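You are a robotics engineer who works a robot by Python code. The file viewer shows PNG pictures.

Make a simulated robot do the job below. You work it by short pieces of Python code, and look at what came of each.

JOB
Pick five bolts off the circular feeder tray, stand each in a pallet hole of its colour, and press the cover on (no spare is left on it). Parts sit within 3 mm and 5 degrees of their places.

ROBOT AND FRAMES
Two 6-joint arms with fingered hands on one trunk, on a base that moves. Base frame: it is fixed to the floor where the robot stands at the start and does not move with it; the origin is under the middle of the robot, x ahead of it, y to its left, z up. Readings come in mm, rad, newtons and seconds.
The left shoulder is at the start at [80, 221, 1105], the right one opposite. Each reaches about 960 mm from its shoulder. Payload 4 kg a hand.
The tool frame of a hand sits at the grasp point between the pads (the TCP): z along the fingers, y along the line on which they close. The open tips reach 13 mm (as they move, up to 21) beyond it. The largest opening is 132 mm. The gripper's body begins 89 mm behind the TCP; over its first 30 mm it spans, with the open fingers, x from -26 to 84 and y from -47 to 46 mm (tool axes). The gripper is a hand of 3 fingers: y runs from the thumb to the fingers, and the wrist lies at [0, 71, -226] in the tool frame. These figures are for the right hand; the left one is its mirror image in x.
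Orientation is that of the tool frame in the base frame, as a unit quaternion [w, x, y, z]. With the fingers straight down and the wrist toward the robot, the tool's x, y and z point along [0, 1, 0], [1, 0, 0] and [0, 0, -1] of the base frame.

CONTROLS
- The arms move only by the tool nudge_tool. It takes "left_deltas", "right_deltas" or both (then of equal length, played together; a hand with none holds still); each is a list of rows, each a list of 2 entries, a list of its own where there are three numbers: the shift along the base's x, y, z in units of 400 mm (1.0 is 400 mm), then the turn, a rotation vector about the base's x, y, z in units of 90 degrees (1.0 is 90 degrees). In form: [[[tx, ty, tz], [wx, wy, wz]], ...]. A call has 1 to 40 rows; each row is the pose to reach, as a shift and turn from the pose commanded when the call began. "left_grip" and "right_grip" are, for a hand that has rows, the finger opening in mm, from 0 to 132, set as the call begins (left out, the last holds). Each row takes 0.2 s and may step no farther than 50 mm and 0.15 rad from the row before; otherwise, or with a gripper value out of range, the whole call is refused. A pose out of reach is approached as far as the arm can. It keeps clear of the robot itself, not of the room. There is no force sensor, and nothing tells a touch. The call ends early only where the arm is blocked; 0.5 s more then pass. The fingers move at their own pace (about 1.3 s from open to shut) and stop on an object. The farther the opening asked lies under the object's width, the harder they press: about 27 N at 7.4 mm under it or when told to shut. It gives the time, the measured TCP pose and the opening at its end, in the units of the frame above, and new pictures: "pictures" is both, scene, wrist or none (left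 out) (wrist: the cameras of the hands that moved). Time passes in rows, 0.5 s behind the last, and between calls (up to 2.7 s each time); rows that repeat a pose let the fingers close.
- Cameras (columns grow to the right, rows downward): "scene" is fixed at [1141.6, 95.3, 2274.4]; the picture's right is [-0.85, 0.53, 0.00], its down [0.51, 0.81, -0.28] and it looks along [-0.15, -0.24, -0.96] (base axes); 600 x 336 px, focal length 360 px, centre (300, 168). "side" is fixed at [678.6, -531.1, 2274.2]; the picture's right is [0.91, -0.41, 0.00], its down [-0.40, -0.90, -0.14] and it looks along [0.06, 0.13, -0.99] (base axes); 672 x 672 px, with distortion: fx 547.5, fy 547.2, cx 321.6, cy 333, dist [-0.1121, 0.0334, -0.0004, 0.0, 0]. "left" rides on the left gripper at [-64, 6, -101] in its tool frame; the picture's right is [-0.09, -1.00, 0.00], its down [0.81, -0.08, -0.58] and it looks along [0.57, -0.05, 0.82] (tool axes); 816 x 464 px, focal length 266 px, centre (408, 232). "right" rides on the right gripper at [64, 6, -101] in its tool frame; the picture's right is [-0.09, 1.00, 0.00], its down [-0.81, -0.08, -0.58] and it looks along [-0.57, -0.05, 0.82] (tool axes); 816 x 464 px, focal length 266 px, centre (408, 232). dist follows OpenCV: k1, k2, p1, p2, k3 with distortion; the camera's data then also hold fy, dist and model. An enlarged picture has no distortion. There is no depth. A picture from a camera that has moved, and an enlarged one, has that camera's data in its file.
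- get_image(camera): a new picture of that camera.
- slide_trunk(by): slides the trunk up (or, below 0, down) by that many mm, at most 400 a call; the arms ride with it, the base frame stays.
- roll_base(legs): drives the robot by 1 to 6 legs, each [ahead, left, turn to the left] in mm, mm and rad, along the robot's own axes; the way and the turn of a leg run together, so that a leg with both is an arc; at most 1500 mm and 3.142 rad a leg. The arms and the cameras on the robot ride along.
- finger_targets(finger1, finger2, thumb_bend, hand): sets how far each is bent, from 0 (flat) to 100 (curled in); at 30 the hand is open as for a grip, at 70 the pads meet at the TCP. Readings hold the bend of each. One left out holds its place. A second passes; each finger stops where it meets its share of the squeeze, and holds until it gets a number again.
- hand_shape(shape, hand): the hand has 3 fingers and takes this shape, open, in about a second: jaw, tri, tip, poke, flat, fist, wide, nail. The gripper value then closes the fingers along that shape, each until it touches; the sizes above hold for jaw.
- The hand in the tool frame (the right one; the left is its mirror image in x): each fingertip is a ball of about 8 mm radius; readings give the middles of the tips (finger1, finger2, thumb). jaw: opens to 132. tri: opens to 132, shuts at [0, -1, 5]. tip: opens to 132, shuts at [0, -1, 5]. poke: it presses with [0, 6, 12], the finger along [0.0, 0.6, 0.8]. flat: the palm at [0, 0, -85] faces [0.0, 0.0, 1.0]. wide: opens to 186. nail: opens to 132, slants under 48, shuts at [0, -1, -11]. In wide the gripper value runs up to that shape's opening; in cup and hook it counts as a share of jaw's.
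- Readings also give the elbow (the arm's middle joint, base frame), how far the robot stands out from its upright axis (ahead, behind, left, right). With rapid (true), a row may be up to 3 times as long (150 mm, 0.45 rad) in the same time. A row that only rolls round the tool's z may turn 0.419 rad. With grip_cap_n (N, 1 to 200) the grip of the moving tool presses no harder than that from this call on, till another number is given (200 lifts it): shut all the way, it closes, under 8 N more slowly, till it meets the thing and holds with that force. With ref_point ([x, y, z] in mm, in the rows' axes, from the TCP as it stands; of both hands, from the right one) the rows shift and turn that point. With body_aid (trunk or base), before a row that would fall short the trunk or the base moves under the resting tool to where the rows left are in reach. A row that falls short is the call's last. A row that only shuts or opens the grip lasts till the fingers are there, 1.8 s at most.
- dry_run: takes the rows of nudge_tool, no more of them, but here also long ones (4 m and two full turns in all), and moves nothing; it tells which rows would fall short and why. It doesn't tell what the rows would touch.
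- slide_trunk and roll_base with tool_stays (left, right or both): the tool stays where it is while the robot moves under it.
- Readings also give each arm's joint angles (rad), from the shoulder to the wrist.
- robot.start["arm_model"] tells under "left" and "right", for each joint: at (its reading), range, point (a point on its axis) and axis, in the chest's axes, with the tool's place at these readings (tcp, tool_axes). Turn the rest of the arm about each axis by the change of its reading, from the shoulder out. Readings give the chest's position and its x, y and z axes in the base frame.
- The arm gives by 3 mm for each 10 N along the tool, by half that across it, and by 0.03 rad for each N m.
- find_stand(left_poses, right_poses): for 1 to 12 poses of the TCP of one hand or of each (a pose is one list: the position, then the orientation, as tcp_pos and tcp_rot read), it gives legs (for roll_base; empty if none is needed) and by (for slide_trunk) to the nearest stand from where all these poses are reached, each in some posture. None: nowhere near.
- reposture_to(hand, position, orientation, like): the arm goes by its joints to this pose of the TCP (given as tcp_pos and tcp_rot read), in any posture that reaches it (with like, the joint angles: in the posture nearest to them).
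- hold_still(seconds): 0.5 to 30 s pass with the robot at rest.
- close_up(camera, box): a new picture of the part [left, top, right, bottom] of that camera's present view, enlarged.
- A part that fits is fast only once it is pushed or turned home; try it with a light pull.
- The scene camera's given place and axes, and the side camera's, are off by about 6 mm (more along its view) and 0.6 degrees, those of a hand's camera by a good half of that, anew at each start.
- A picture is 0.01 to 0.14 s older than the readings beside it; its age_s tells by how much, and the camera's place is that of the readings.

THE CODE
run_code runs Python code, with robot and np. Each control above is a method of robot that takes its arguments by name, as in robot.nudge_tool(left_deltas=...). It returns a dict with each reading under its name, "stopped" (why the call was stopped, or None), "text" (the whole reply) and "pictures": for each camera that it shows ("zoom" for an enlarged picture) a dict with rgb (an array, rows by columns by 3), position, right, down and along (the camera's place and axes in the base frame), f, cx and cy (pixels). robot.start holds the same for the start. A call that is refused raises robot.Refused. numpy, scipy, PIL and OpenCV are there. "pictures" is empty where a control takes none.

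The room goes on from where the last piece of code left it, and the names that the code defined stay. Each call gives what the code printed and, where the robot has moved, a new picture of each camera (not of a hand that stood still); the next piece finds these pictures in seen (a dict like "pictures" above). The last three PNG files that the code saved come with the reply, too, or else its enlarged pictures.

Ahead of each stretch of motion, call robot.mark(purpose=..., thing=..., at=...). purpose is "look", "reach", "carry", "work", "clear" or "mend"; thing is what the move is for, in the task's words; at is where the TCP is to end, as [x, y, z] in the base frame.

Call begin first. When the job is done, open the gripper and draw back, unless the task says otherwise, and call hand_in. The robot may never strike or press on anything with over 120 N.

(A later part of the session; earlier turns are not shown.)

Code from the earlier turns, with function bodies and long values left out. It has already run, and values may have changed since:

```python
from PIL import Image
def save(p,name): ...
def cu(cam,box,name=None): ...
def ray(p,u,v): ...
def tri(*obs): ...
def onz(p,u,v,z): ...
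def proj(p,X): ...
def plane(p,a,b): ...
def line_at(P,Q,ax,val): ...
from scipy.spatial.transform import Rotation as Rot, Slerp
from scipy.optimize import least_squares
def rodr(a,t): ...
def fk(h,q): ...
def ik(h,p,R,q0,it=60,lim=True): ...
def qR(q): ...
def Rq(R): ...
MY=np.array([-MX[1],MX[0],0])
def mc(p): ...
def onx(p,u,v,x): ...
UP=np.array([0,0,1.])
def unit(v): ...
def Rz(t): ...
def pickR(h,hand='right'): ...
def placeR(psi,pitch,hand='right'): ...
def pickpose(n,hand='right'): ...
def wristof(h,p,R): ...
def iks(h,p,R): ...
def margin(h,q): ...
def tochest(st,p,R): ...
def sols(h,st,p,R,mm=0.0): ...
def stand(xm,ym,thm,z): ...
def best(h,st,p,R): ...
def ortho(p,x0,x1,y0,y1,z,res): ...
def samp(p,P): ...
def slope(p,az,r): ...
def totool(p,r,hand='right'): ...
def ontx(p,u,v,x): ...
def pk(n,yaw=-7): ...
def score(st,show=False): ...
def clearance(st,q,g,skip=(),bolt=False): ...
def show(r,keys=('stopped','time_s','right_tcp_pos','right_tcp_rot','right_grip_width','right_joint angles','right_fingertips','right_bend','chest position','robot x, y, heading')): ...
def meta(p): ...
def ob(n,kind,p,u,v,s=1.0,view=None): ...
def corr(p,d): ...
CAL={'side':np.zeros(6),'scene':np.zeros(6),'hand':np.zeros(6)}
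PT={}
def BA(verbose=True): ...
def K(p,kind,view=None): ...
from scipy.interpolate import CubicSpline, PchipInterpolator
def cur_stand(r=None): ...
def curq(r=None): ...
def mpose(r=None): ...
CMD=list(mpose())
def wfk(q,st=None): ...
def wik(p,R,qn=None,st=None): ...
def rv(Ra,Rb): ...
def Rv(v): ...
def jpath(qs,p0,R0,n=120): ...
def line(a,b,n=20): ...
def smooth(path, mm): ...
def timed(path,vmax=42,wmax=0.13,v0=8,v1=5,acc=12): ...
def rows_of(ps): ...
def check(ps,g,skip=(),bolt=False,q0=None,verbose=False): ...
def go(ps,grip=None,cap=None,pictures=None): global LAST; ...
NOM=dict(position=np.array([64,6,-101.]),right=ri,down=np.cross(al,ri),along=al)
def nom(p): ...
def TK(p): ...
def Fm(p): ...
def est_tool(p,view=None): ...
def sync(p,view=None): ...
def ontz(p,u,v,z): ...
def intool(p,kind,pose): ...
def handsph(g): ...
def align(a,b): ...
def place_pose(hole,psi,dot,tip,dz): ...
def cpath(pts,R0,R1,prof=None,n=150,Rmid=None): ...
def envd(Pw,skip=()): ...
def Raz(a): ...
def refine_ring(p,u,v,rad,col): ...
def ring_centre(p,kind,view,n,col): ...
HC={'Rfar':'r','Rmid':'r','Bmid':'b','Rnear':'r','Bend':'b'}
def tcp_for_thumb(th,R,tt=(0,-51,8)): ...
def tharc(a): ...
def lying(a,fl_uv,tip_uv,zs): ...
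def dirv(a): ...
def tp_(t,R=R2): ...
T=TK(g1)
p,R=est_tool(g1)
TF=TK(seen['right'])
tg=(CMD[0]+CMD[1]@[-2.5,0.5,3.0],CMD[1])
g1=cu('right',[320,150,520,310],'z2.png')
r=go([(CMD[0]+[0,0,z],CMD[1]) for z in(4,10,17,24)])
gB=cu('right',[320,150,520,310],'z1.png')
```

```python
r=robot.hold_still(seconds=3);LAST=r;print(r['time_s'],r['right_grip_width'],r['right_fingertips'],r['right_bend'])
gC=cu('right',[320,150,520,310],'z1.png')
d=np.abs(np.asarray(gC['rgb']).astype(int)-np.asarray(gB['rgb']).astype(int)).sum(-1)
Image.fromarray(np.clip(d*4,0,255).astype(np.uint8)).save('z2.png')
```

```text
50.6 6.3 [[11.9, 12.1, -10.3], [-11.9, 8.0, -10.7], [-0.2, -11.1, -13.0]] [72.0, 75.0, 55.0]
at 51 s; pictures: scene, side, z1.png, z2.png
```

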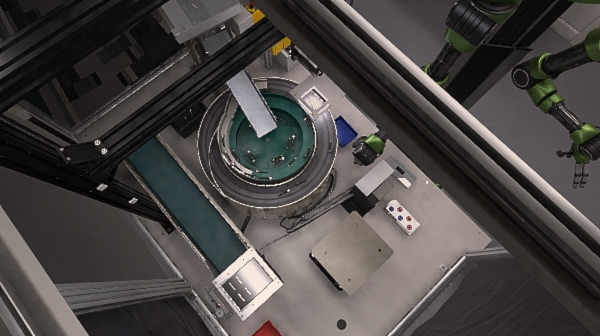

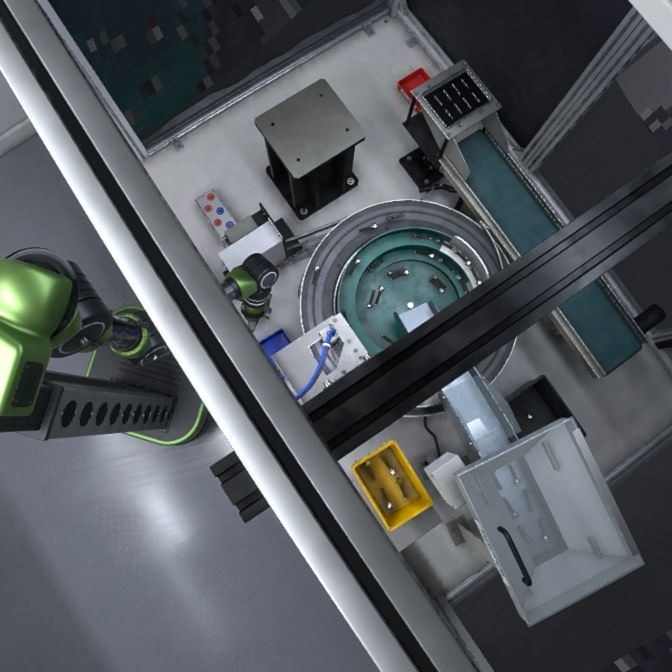

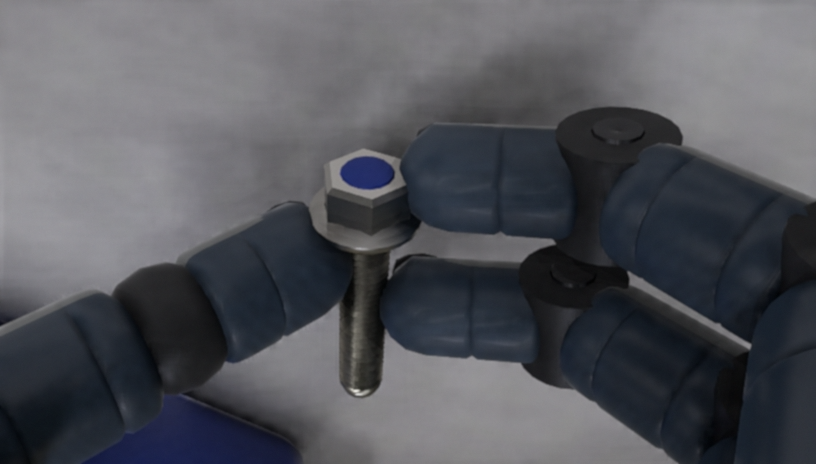

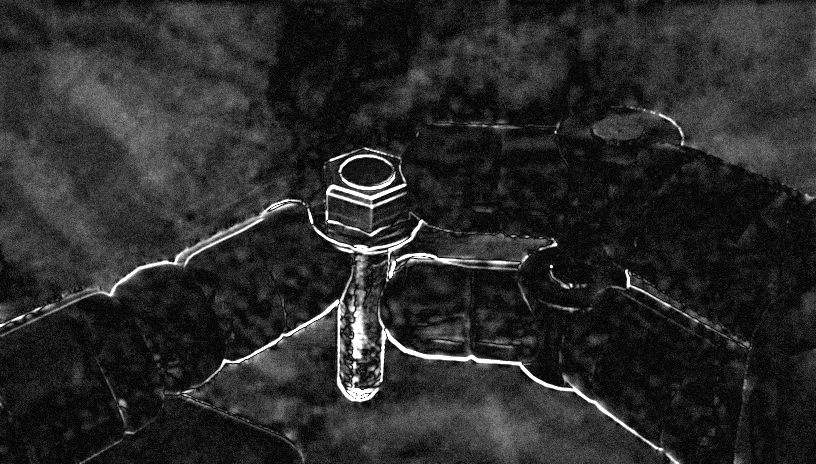

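```python
def inhand(p,dot_uv,flL,flR,tip_uv,D=16.7,L=46.3):
    T=TK(p);f=lambda z:np.linalg.norm(onz(T,*flL,z)-onz(T,*flR,z))-D
    from scipy.optimize import brentq
    z=brentq(f,-40,30);dot=onz(T,*dot_uv,z-.9);o,d=ray(T,*tip_uv);b=(o-dot)@d;t=-b+np.sqrt(b*b-((o-dot)@(o-dot)-L*L));tip=o+t*d
    print('dot',dot,'tip',tip,'axis',unit(tip-dot));return [dot,tip]
IH=inhand(gC,(367,172),(309,212),(419,216),(361,383))
SHAPE='nail'
def handsph(g):
    y=g/2+8;L=[]
    for x,s in((12,1),(-12,1),(0,-1)):
        if SHAPE=='nail' and g<=48:
            if s>0:ch=[[y,-11.2,8],[np.interp(y,[8,18.5,31.3],[29,38.5,49]),np.interp(y,[8,18.5,31.3],[-17,-20,-23.7]),9.3],[np.interp(y,[8,18.5,31.3],[50,54.7,60.6]),np.interp(y,[8,18.5,31.3],[-45,-48,-52]),10.8],[32,-86,12]]
            else:ch=[[y+.7,-11.5,8.8],[np.interp(y,[8,18.5,31.3],[26,34,45]),-26,10],[np.interp(y,[8,18.5,31.3],[52,58,63.5]),np.interp(y,[8,18.5,31.3],[-46,-49,-56]),11.8],[33,-86,13]]
        else:
            e=1 if s<0 else 0
            ch=[[y+e,4.7,8+.8*e],[np.interp(y,[8,21,75],[26,36,63])-2*e,np.interp(y,[8,21,75],[-11,-13.5,-21]),9.3+.7*e],[np.interp(y,[8,21,50,75],[42,46,52,52])+3*e,-45,10.8+e],[32,-86,12]]
        ch=np.array(ch,float);ch=np.vstack([ch,(ch[1:]+ch[:-1])/2,(3*ch[1]+ch[2])/4,(ch[1]+3*ch[2])/4]);L+=[(x,s*a,b,r) for a,b,r in ch]
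    L+=[(0,-22,-110,28),(0,22,-110,28),(66,6,-108,19),(40,6,-115,20),(-42,0,-120,13),(-42,0,-150,13),(0,0,-140,40),(0,26,-172,40)]
    return np.array(L,float)
def chain(*segs): return sum(segs,[])
def opath(pts,Rs,ss,n=160):
    pts=np.array(pts,float);d=np.r_[0,np.cumsum(np.linalg.norm(np.diff(pts,axis=0),axis=1))];d/=d[-1];cs=CubicSpline(d,pts,bc_type='natural')
    from scipy.spatial.transform import RotationSpline
    sl=Slerp(ss,Rot.from_matrix(Rs));s=np.linspace(0,1,n);RR=sl(s);w=10;out=[]
    for i in range(n):
        k=min(w,i,n-1-i);out.append((cs(s[i]),RR[i-k:i+k+1].mean().as_matrix()))
    return out
hov=place_pose(PT['Bmid'],-2,*IH,15);hv=(hov[0]+[0,0,80],hov[1]);print(hov[0],wik(*hv))
Rm=Rv(-0.3*MY)@Raz(200)
path=opath([CMD[0],[630,-198,790],[640,-160,895],[660,-20,940],[660,105,905],hv[0]],[CMD[1],Raz(175),Rm,hov[1],hov[1]],[0,.17,.35,.93,1])
ps=timed(path,vmax=42,wmax=0.135);check(ps,8,verbose=True);print(robot.dry_run(right_deltas=rows_of(ps))['text'])
```

```text
dot [12.65  0.24 -8.51] tip [-33.21  -5.3   -5.26] axis [-0.99 -0.12  0.07]
[652.   139.93 761.33] [-0.5  -0.04  1.09  1.2   0.78  0.56]
0 [ 0.64 -0.09  1.37  2.75  1.87  2.54] [ 631. -195.  707.]
1 [ 0.63 -0.12  1.43  2.71  1.87  2.46] [ 631. -196.  718.]
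2 [ 0.61 -0.15  1.51  2.65  1.87  2.34] [ 630. -197.  734.]
3 [ 0.59 -0.18  1.6   2.59  1.86  2.21] [ 630. -198.  752.]
4 [ 0.58 -0.22  1.69  2.54  1.84  2.09] [ 630. -199.  771.]
5 [ 0.55 -0.26  1.78  2.5   1.81  1.97] [ 630. -198.  793.]
6 [ 0.52 -0.31  1.89  2.46  1.77  1.89] [ 631. -195.  817.]
7 [ 0.47 -0.36  2.    2.42  1.72  1.84] [ 633. -189.  842.]
8 [ 0.41 -0.41  2.09  2.39  1.66  1.82] [ 635. -179.  865.]
9 [ 0.33 -0.43  2.14  2.32  1.64  1.79] [ 638. -168.  885.]
10 [ 0.23 -0.42  2.15  2.24  1.66  1.75] [ 641. -156.  899.]
11 [ 0.13 -0.4   2.14  2.15  1.69  1.69] [ 643. -144.  909.]
12 [ 0.04 -0.37  2.11  2.06  1.71  1.63] [ 645. -132.  917.]
13 [-0.03 -0.34  2.07  1.98  1.73  1.56] [ 648. -120.  923.]
14 [-0.1  -0.3   2.02  1.9   1.73  1.49] [ 650. -106.  928.]
15 [-0.16 -0.27  1.97  1.83  1.72  1.42] [652. -92. 932.]
16 [-0.22 -0.25  1.92  1.77  1.7   1.35] [654. -78. 935.]
17 [-0.27 -0.22  1.87  1.71  1.67  1.28] [656. -63. 937.]
18 [-0.31 -0.19  1.81  1.66  1.64  1.22] [658. -47. 939.]
19 [-0.35 -0.17  1.75  1.62  1.6   1.15] [659. -31. 940.]
20 [-0.38 -0.15  1.7   1.57  1.55  1.09] [660. -15. 940.]
21 [-0.41 -0.13  1.64  1.54  1.5   1.03] [661.   1. 940.]
22 [-0.44 -0.12  1.59  1.5   1.44  0.97] [662.  16. 939.]
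23 [-0.46 -0.11  1.55  1.47  1.38  0.91] [662.  32. 937.]
24 [-0.48 -0.1   1.51  1.44  1.31  0.85] [663.  47. 934.]
25 [-0.49 -0.1   1.47  1.42  1.24  0.79] [663.  61. 931.]
26 [-0.5  -0.1   1.44  1.4   1.16  0.73] [662.  74. 926.]
27 [-0.5  -0.1   1.41  1.38  1.08  0.67] [662.  87. 919.]
28 [-0.5  -0.11  1.38  1.36  1.    0.6 ] [661.  98. 912.]
29 [-0.5  -0.11  1.36  1.34  0.91  0.54] [660. 108. 902.]
30 [-0.49 -0.11  1.32  1.32  0.82  0.49] [658. 118. 888.]
31 [-0.48 -0.1   1.25  1.28  0.76  0.47] [656. 128. 870.]
32 [-0.49 -0.06  1.16  1.23  0.76  0.52] [653. 136. 851.]
33 [-0.5  -0.04  1.09  1.2   0.78  0.56] [652. 140. 841.]
rows 34 joint margin (np.float64(0.112), 0) max joint step 0.13 end q [-0.5  -0.04  1.09  1.2   0.78  0.56] {'table': (32, 'row', 0, 'sph', 36), 'ctrl': (26, 'row', 0, 'sph', 17), 'plate': (59, 'row', 0, 'sph', 17), 'bin': (46, 'row', 0, 'sph', 44), 'knob': (27, 'row', 0, 'sph', 47), 'grey': (52, 'row', 24, 'sph', 28)}
right hand would fall short: row 10, 11, 12, 13, 14, 28 (row 10: the arm would meet the robot's body; short by 23.0 mm and 0.14 rad; another posture of the arm reaches the last pose; with body_aid the robot looks for a place from which the rows are in reach)
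right fingertips at the last pose, as now bent (base frame): [[643.0, 130.0, 855.0], [640.0, 131.0, 831.0], [640.0, 152.0, 841.0]]
at 51 s; pictures: scene, side
```

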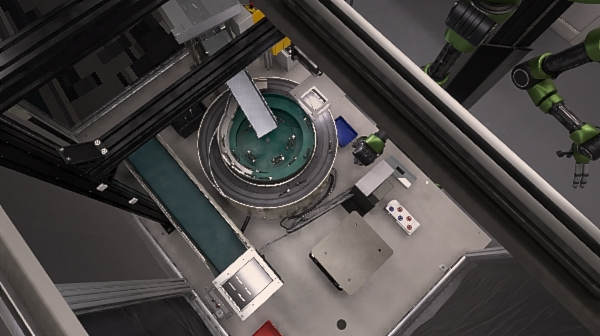

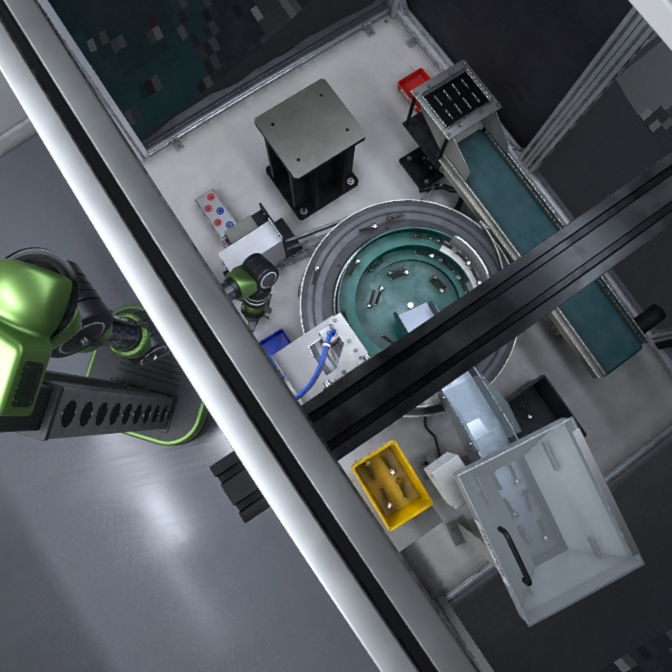

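```python
IH=inhand(gC,(367,172),(309,212),(419,216),(361,383),D=16.45)
hov=place_pose(PT['Bmid'],-2,*IH,16);hv=(hov[0]+[0,0,80],hov[1])
Rm=Rv(-0.12*MY)@Raz(200)
path=opath([CMD[0],[636,-197,790],[672,-165,900],[700,-20,945],[675,108,908],hv[0]],[CMD[1],Raz(172),Rm,hov[1],hov[1]],[0,.16,.33,.94,1])
ps=timed(path,vmax=45,wmax=0.145);check(ps,8);d=robot.dry_run(right_deltas=rows_of(ps))['text'];print(d)
```

```text
dot [13.49  0.32 -9.98] tip [-32.32  -5.2   -6.14] axis [-0.99 -0.12  0.08]
rows 32 joint margin (np.float64(0.111), 0) max joint step 0.14 end q [-0.49 -0.04  1.1   1.22  0.76  0.55] {'table': (32, 'row', 0, 'sph', 36), 'ctrl': (26, 'row', 0, 'sph', 17), 'plate': (59, 'row', 0, 'sph', 17), 'bin': (46, 'row', 0, 'sph', 44), 'knob': (27, 'row', 0, 'sph', 47), 'ring': (60, 'row', 9, 'sph', 38), 'grey': (54, 'row', 28, 'sph', 29)}
right hand would fall short: row 26 (row 26: joint 5 at its end (1 is at the shoulder); short by 14.0 mm and 4.992 rad; another posture of the arm reaches the last pose; with body_aid the robot looks for a place from which the rows are in reach)
right fingertips at the last pose, as now bent (base frame): [[644.0, 130.0, 855.0], [641.0, 131.0, 831.0], [641.0, 152.0, 841.0]]
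at 51 s; pictures: scene, side
```

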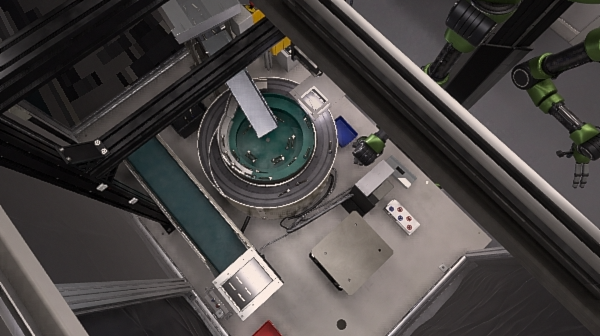

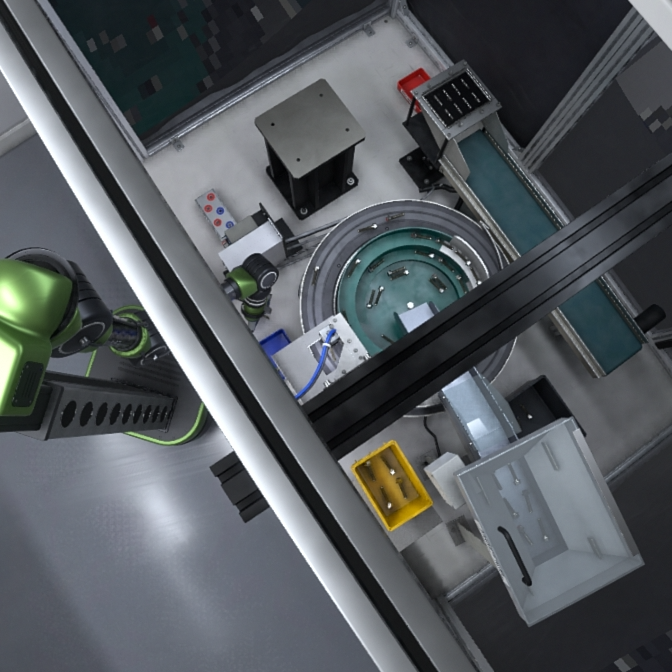

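```python
def rows_of(ps):
    out=[];prev=np.zeros(3)
    for p,R in ps:
        v=rv(R,CMD[1]);n=np.linalg.norm(v)
        if n>1e-6:
            w=v-2*np.pi*v/n
            if np.linalg.norm(w-prev)<np.linalg.norm(v-prev):v=w
        prev=v;out.append([((p-CMD[0])/400).tolist(),(v/(np.pi/2)).tolist()])
    return out
def ok(ps):
    d=robot.dry_run(right_deltas=rows_of(ps))['text'];print(d.split('\n')[0]);return d.startswith('every row')
def trunk(by):
    global LAST
    z0=LAST['chest position'][2];r=robot.slide_trunk(by=by);LAST=r;CMD[0]=CMD[0]+[0,0,r['chest position'][2]-z0];print('trunk',r['stopped'],r['chest position'],'err',mpose()[0]-CMD[0],'grip',r['right_grip_width'])
if ok(ps):
    r=go(ps);print(r['right_fingertips'])
    if not r['stopped']:
        trunk(-80)
        g1=cu('right',[320,170,520,370],'z1.png');g2=cu('scene',[375,196,431,234],'z2.png');g3=cu('side',[186,186,242,242],'z3.png')
```

```text
every row is in reach
t 57.4 stopped None tcp [654.1 139.8 841.3] err [ 0.9 -0.1  0. ] rot err [-0.28  0.13 -0.19] grip 5.7 q [-0.49 -0.04  1.11  1.23  0.76  0.55] chest [146.8, -140.2, 1442.5]
[[11.9, 12.1, -10.3], [-11.9, 6.9, -11.8], [0.0, -11.5, -12.3]]
trunk None [146.4, -140.7, 1362.7] err [ 0.48 -0.26  1.04] grip 5.7
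at 59 s; pictures: scene, right, left, side, z1.png, z2.png, z3.png
```

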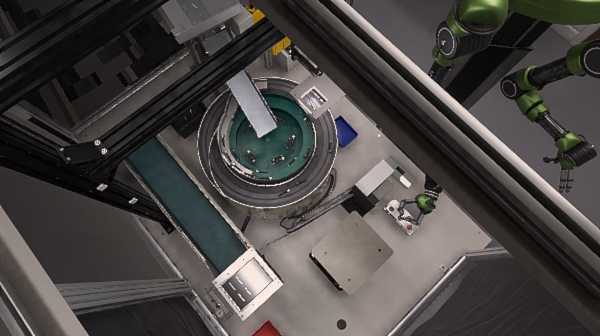

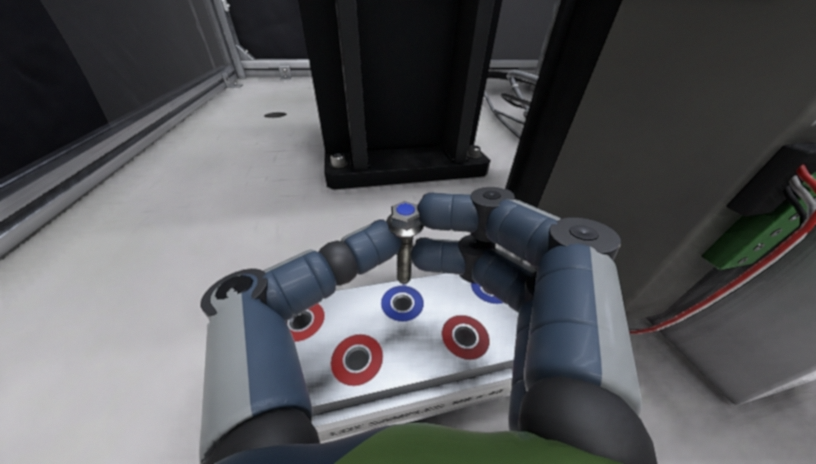

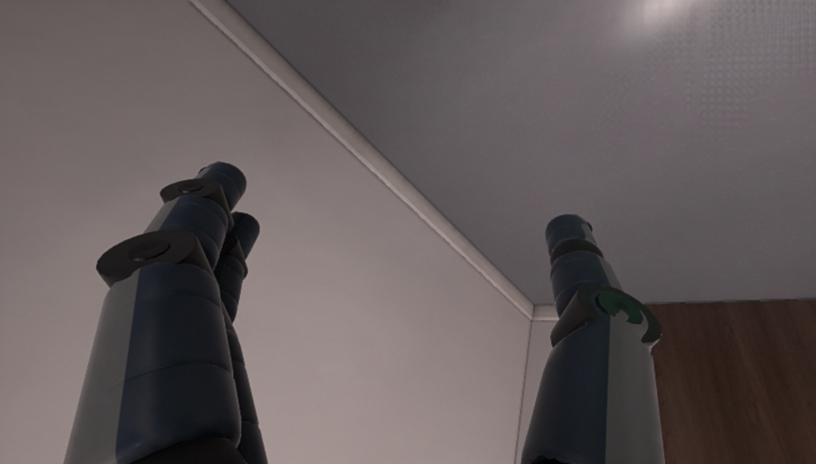

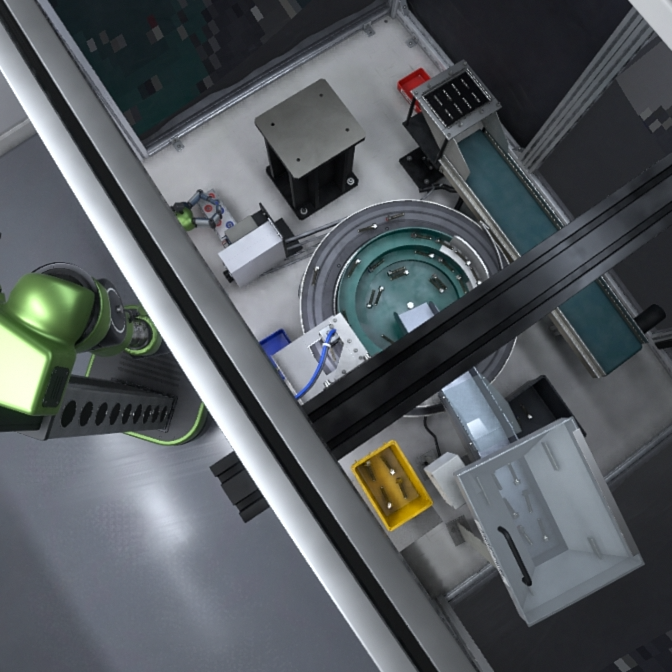

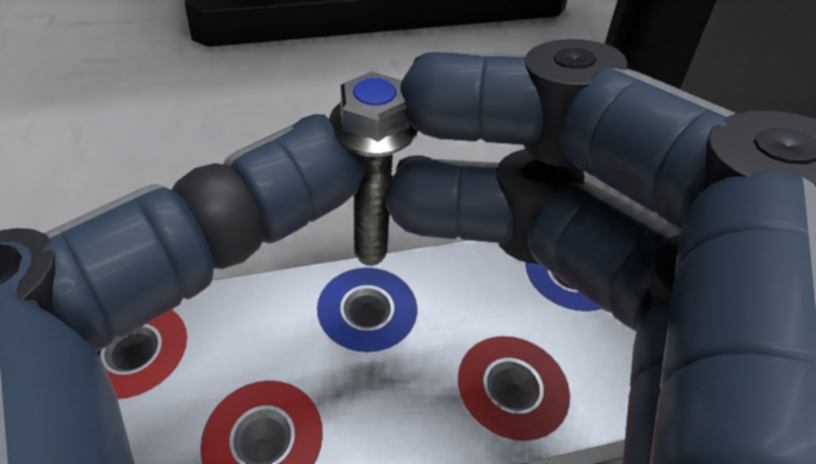

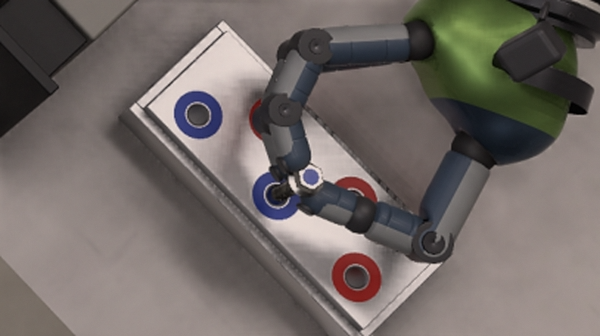

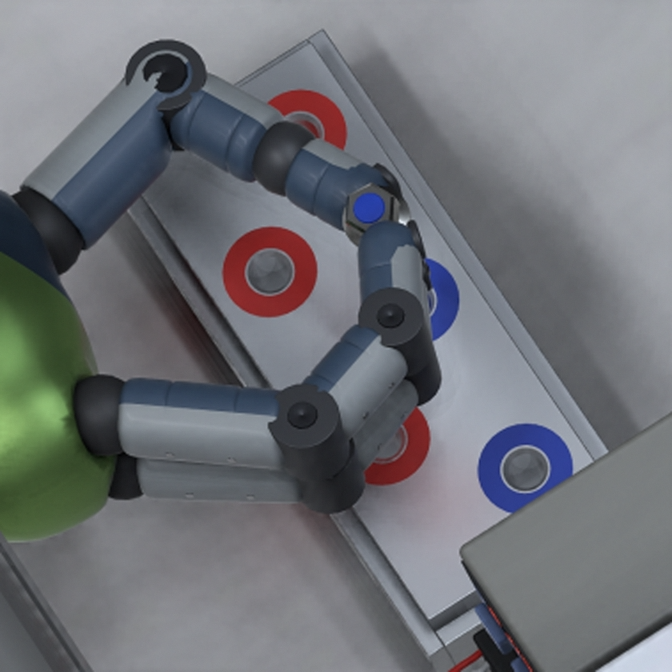

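```python
def ring_edges(p,a,n):
    # sub-pixel outer edge of a coloured ring, as pixel points
    col=HC[n];out=[];rr=np.arange(9.5,14.5,0.05)
    for t in np.linspace(0,2*np.pi,72,endpoint=False):
        P=PT[n]+np.outer(rr,[np.cos(t),np.sin(t),0]);s=samp(a|{'rgb':p['rgb']},P[None])[0].astype(float)
        c=(s[:,0]-s[:,1:].max(1)) if col=='r' else (s[:,2]-s[:,:2].max(1));lum=s.sum(1)
        if c[:8].min()<0.3*s[:8].max() or c[-8:].max()>0.12*s[-8:].max() or lum[-8:].min()<1.15*lum[:8].mean():continue
        g=s[:,1];m=(g[:8].mean()+g[-8:].mean())/2;i=np.argmax(g>m)
        if i>0:out.append(proj(a,P[i]))
    return np.array(out)
def local(p,kind,names=None,verbose=True):
    a=K(p,kind);names=names or list(HC)
    for it in range(2):
        E={n:ring_edges(p,a,n) for n in names};E={n:e for n,e in E.items() if len(e)>8}
        sg=np.array([1,1,1,2,2,2.]) if kind=='hand' else np.array([.01,.01,.01,.5,.5,.3])
        def f(x):
            b=corr(a,x);return np.concatenate([[(np.linalg.norm(onz(b,*uv,PT[n][2])[:2]-PT[n][:2])-12)/0.35 for uv in e] for n,e in E.items()]+[x/sg])
        s=least_squares(f,np.zeros(6),loss='cauchy');a=corr(a,s.x)
        if verbose:print(kind,{n:len(e) for n,e in E.items()},s.x.round(2),'rms',np.sqrt(np.mean(s.fun[:-6]**2))*0.35)
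    return a
A=local(g1,'hand');Bs=local(g2,'scene');Cs=local(g3,'side')
dot,res=tri((A,374,91),(Bs,311,177),(Cs,369,207));print('dot',dot,res,'rel',dot-PT['Bmid'])
def tip_from(A,uv,dot,L=46.3):
    o,d=ray(A,*uv);b=(o-dot)@d;t=-b+np.sqrt(b*b-((o-dot)@(o-dot)-L*L));return o+t*d
for L in(46,47,48):
    tip=tip_from(A,(371,254),dot,L);print(L,tip-PT['Bmid'],proj(Bs,tip))
b=corr(NOM,CAL['hand']);R=Rot.from_matrix(Fm(A)@Fm(b).T).as_matrix();p=A['position']-R@b['position'];print('tool',p,CMD[0],'dot in tool',R.T@(dot-p))
Image.fromarray(np.asarray(g2['rgb'])[150:230,240:340].astype(np.uint8)).resize((1000,800),Image.BICUBIC).save('z1.png')
g4=cu('right',[370,240,440,330],'z2.png')
```

```text
hand {'Rfar': 29, 'Rmid': 44, 'Bmid': 68, 'Rnear': 72, 'Bend': 26} [ 0.24  0.59  0.54 -0.18  0.96  2.04] rms 0.09855260563895393
hand {'Rfar': 28, 'Rmid': 44, 'Bmid': 68, 'Rnear': 72, 'Bend': 24} [-0.02  0.03  0.02  0.11  0.19  0.2 ] rms 0.09883843068059328
scene {'Rfar': 72, 'Rmid': 26, 'Bmid': 46, 'Bend': 72} [ 0.    0.    0.   -0.16  0.09 -0.07] rms 0.17646579040799357
scene {'Rfar': 72, 'Rmid': 26, 'Bmid': 46, 'Bend': 72} [ 0.   -0.    0.   -0.02 -0.01 -0.07] rms 0.18056275248869524
side {'Rfar': 30, 'Rmid': 72, 'Bmid': 24, 'Rnear': 30, 'Bend': 57} [-0.   -0.    0.   -0.   -0.04 -0.12] rms 0.22886975375271792
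side {'Rfar': 30, 'Rmid': 72, 'Bmid': 25, 'Rnear': 30, 'Bend': 56} [-0.   -0.    0.    0.02  0.02 -0.09] rms 0.20825432785127865
dot [645.37 141.38 775.55] [0.1, 0.2, 0.2] rel [ 0.93 -0.13 62.37]
46 [ 2.47 -0.67 16.4 ] [280.62 191.37]
47 [ 3.28 -0.72 15.44] [278.68 192.45]
48 [ 4.08 -0.77 14.48] [276.76 193.52]
tool [654.6  139.35 760.96] [653.22 139.86 761.46] dot in tool [ 13.84   0.06 -10.52]
at 59 s; pictures: z1.png, z2.png
```

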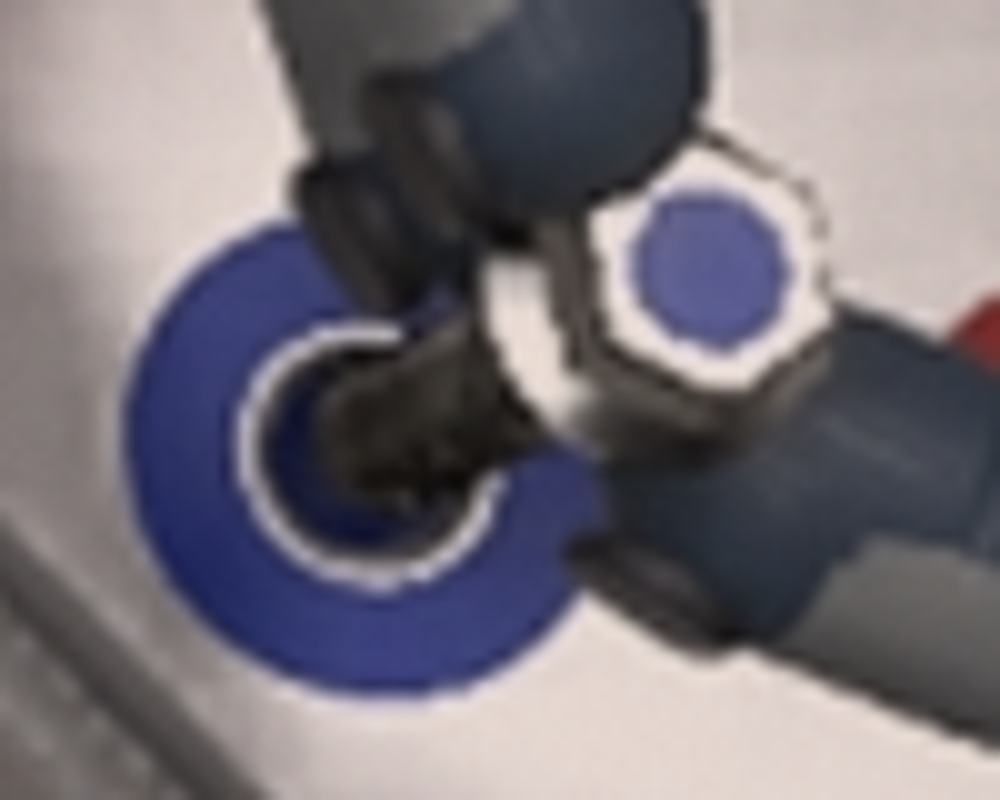

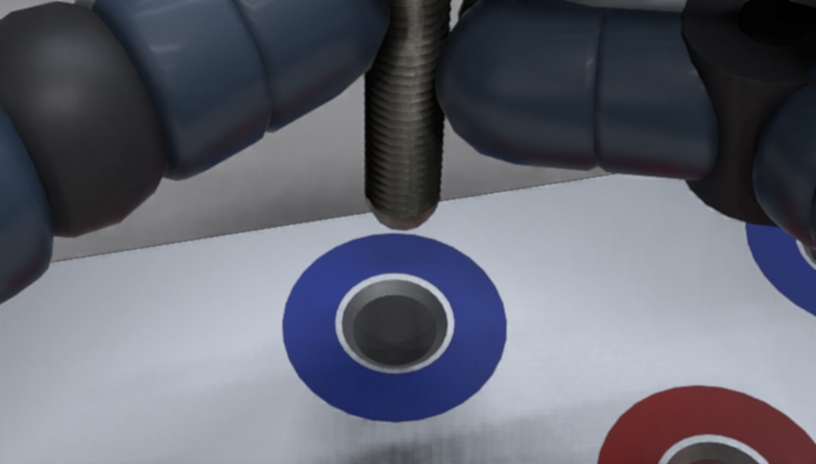

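```python
def same(A,p): o=dict(A);o.update(f=p['f'],cx=p['cx'],cy=p['cy']);return o
tip,res=tri((same(A,g4),403,200),(Bs,278.7,191.8));print(tip-PT['Bmid'],res,np.linalg.norm(tip-dot))
def toolof(A):
    b=corr(NOM,CAL['hand']);R=Rot.from_matrix(Fm(A)@Fm(b).T).as_matrix();return A['position']-R@b['position'],R
def corrected(dot,tip,target,frac=1.0):
    # new commanded pose that stands the bolt upright with its tip at target
    Q=align(unit(tip-dot),-UP);Q=Rv(rv(Q,np.eye(3))*frac);return (np.array(target)+Q@(CMD[0]-tip),Q@CMD[1])
CMD[0]=toolof(A)[0]
tg=corrected(dot,tip,PT['Bmid']+[0,0,3.0]);print(tg[0]-CMD[0],np.degrees(rv(tg[1],CMD[1])))
mid=(tg[0]+[0,0,7],tg[1])
ps=[line(CMD,mid,3)[1],mid,line(mid,tg,4)[2],tg]
check(ps,8)
r=go(ps)
g1=cu('right',[320,170,520,370],'z1.png');g2=cu('scene',[375,196,431,234],'z2.png');g3=cu('side',[186,186,242,242]);g4=cu('right',[370,240,440,330],'z3.png')
```

```text
[ 3.25 -0.89 16.03] [0.2, 0.2] 46.404618871851135
[ -1.67   0.37 -13.44] [ 0.94  2.87 -0.  ]
rows 4 joint margin (np.float64(1.053), 3) max joint step 0.03 end q [-0.49 -0.03  1.09  1.23  0.74  0.59] {'table': (31, 'row', 3, 'sph', 49), 'cover': (16, 'row', 3, 'sph', 17), 'pallet': (18, 'row', 3, 'sph', 27)}
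t 60.2 stopped None tcp [652.5 140.2 748.5] err [-0.4  0.5  1. ] rot err [-0.29  0.08 -0.31] grip 5.8 q [-0.49 -0.03  1.09  1.24  0.75  0.58] chest [146.4, -140.7, 1362.8]
at 60 s; pictures: scene, right, side, z1.png, z2.png, z3.png
```

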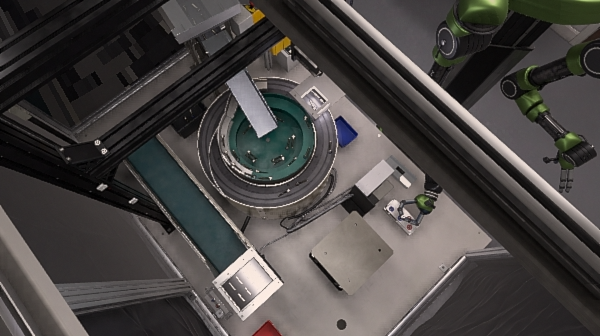

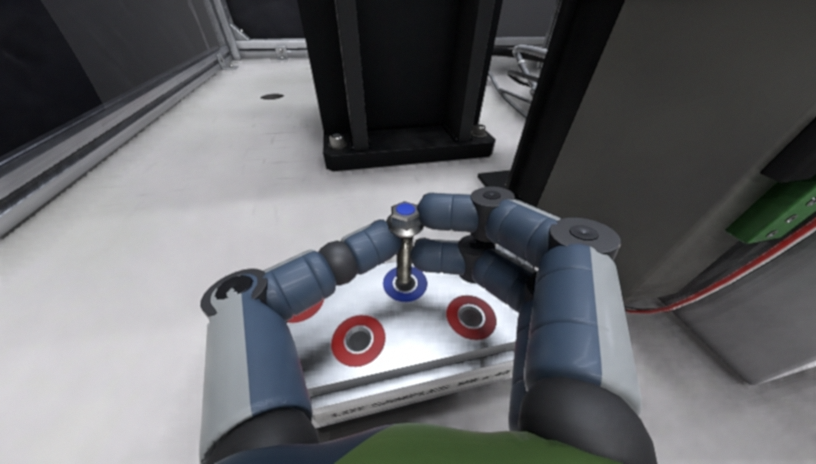

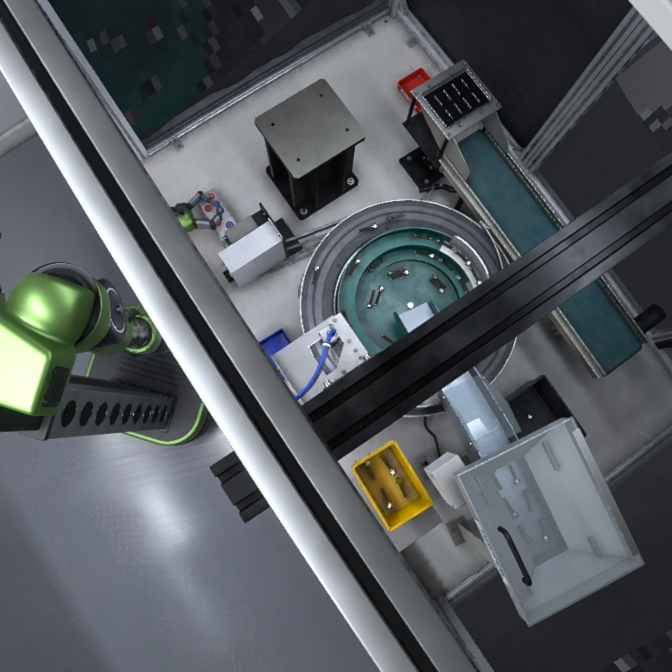

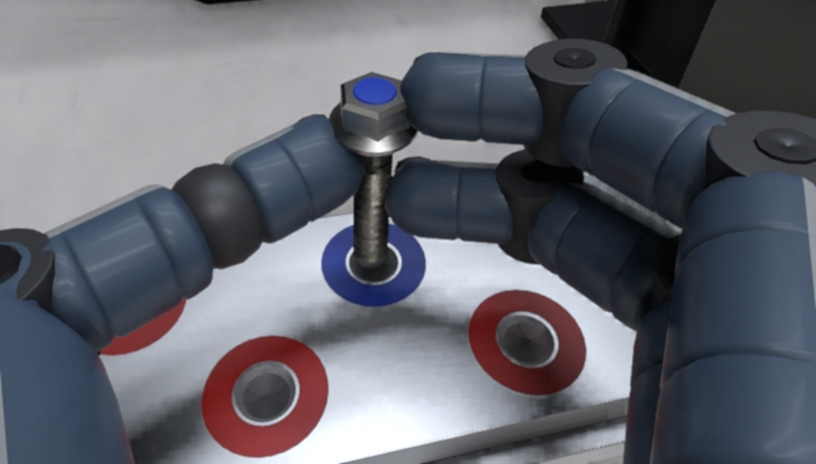

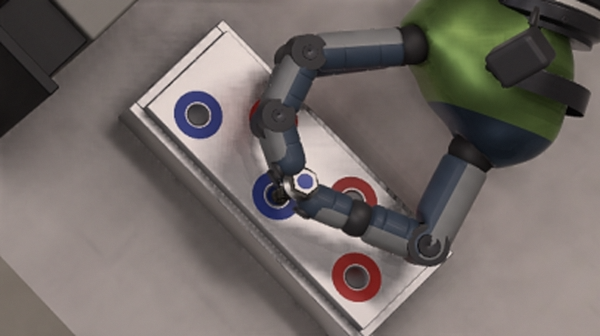

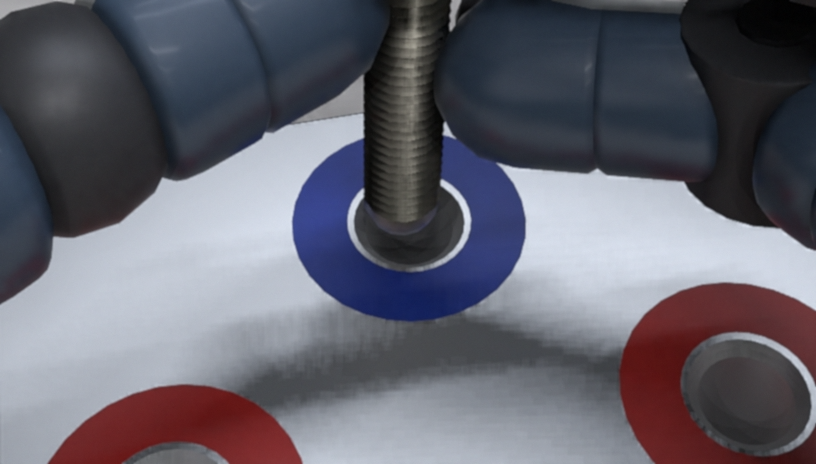

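```python
p_,R_=toolof(A);IHt=[R_.T@(dot-p_),R_.T@(tip-p_)];print(IHt)
A=local(g1,'hand');p,R=toolof(A);dot=p+R@IHt[0];tip=p+R@IHt[1];print('dot',dot-PT['Bmid'],'tip',tip-PT['Bmid'],'check px',proj(same(A,g4),tip),proj(same(Bs,g2),dot))
CMD[0]=p
a1=corrected(dot,tip,PT['Bmid']+[0,0,1.0],0);a2=(a1[0]+[0,0,-9.8],a1[1])
r=go([a1,line(a1,a2,4)[1],line(a1,a2,4)[2],a2]);print(r['right_fingertips'])
g1=cu('right',[320,170,520,370],'z1.png');g4=cu('right',[370,240,440,330],'z3.png')
```

```text
[array([ 13.84,   0.06, -10.52]), array([-31.87,  -4.87,  -4.23])]
hand {'Rfar': 14, 'Rmid': 53, 'Bmid': 43, 'Rnear': 72} [ 1.4   0.47  1.55 -0.26  3.28  0.74] rms 0.10446370363555002
hand {'Rfar': 17, 'Rmid': 58, 'Bmid': 54, 'Rnear': 72} [ 0.01  0.02  0.1  -0.02  0.27  0.23] rms 0.10714801521662894
dot [ 0.28  0.51 49.07] tip [0.34 0.41 2.67] check px [404.85 200.14] [304.52 181.2 ]
t 61.4 stopped None tcp [652.7 139.6 737.1] err [-0.2 -0.2  1.4] rot err [-0.28 -0.07 -0.14] grip 5.8 q [-0.49 -0.01  1.02  1.2   0.76  0.64] chest [146.4, -140.6, 1362.8]
[[11.9, 12.1, -10.3], [-12.5, 8.3, -11.5], [-0.7, -12.0, -12.6]]
at 61 s; pictures: scene, right, side, z1.png, z3.png
```

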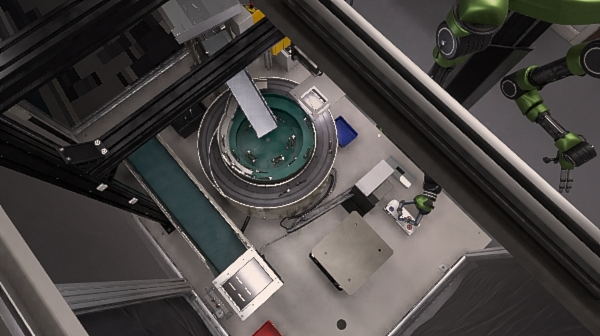

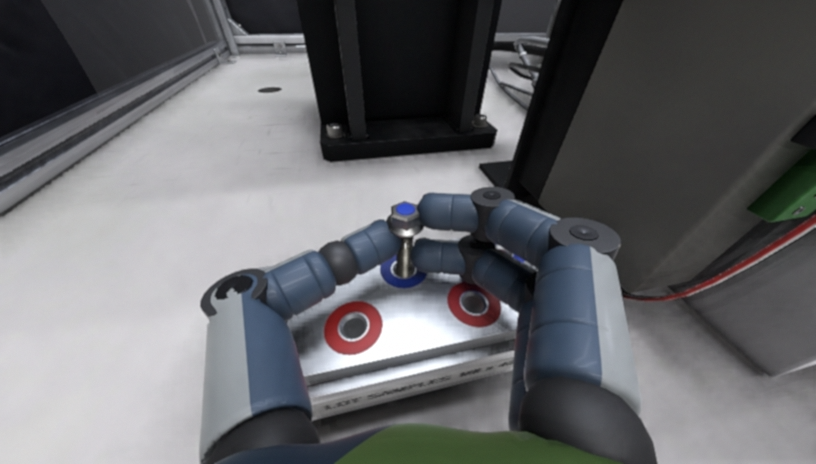

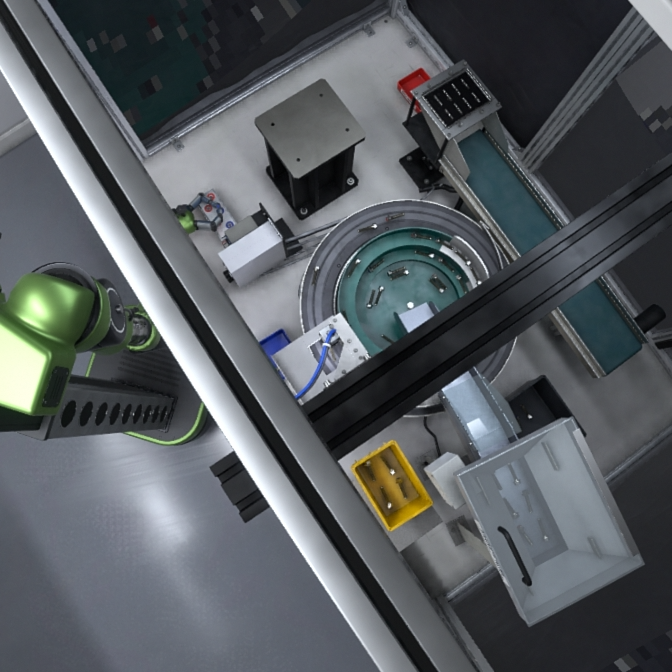

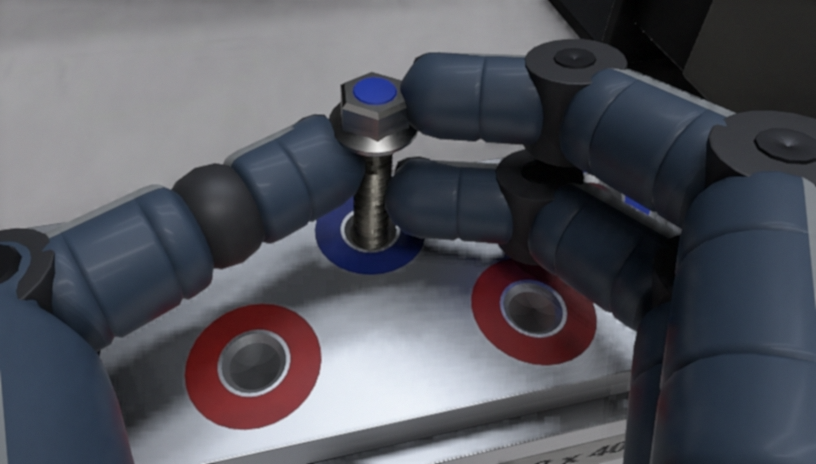

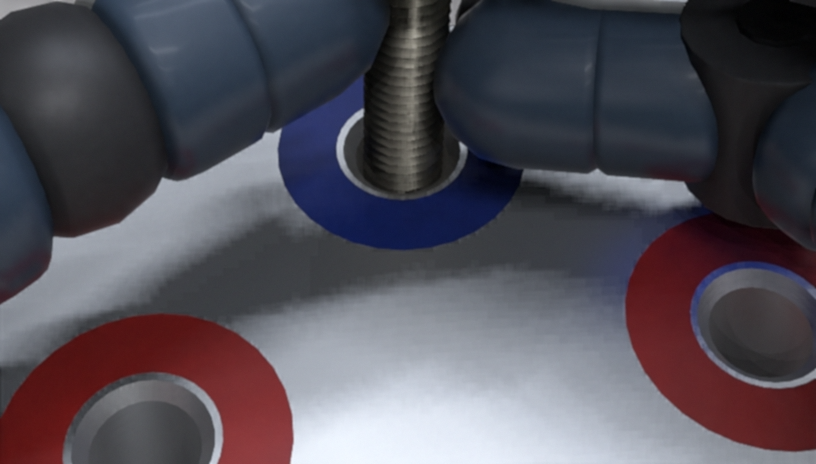

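```python
robot.mark(purpose='clear',thing='blue bolt in its hole',at=[640,140,790])
r=go([tuple(CMD)],grip=28);print(r['right_fingertips'])
g1=cu('right',[320,170,520,370],'z1.png');g2=cu('scene',[375,196,431,234],'z2.png');g3=cu('side',[186,186,242,242],'z3.png')
```

```text
t 62.6 stopped None tcp [652.6 139.5 736.9] err [-0.3 -0.3  1.2] rot err [-0.37 -0.08 -0.21] grip 28.3 q [-0.49 -0.01  1.02  1.2   0.76  0.64] chest [146.4, -140.6, 1362.8]
[[12.0, 22.5, -11.1], [-11.9, 22.6, -10.7], [0.2, -22.9, -11.5]]
at 63 s; pictures: scene, right, side, z1.png, z2.png, z3.png
```

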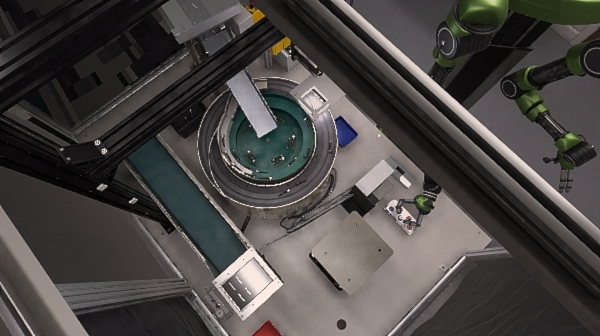

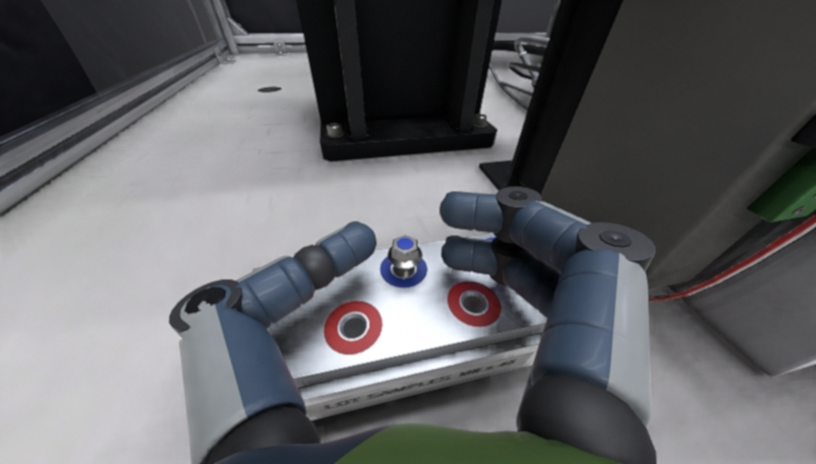

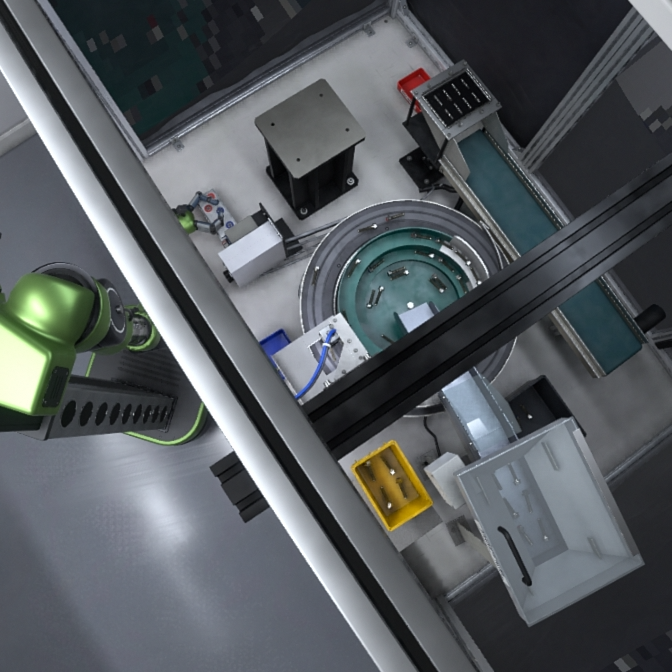

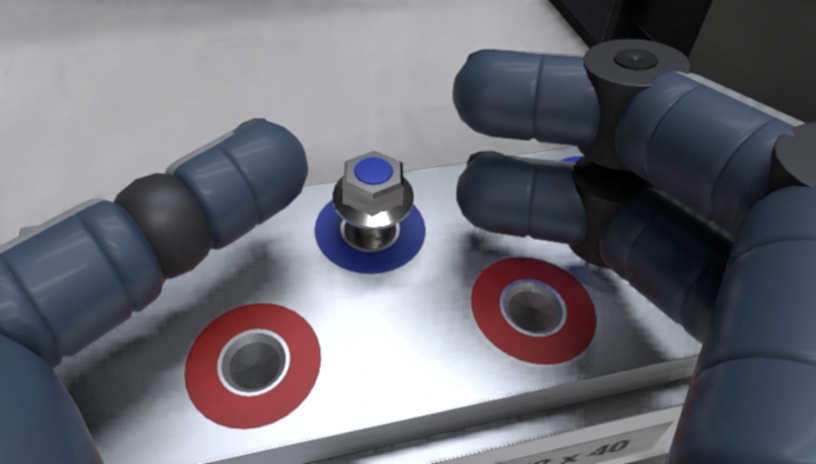

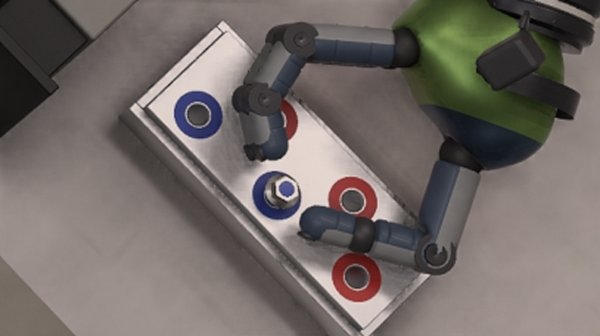

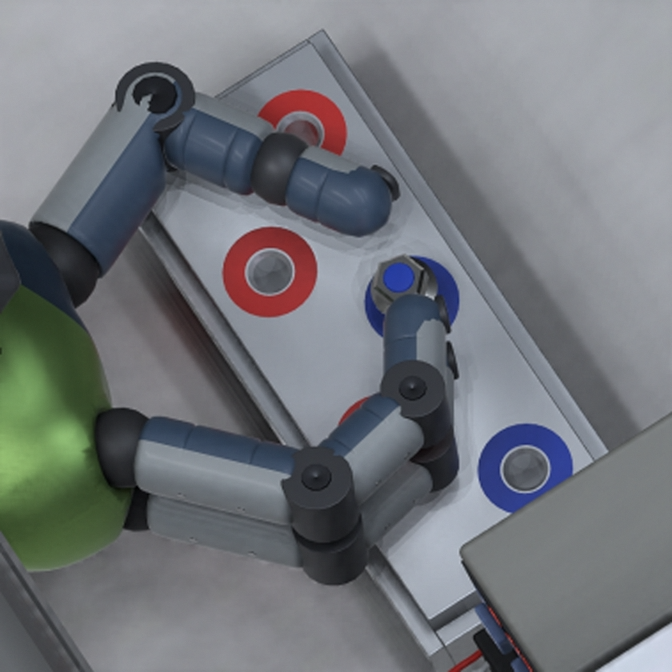

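```python
A=local(g1,'hand',verbose=False)
d1,res=tri((A,372.5,170),(same(Bs,g2),286.5,189),(same(Cs,g3),400,276));print(d1-PT['Bmid'],res)
g5=cu('right',[290,330,560,440],'z1.png');print(onz(same(A,g5),400,400,680))
```

```text
[-0.05 -0.31 17.73] [0.1, 0.2, 0.3]
[580.03 135.67 680.  ]
at 63 s; pictures: z1.png
```

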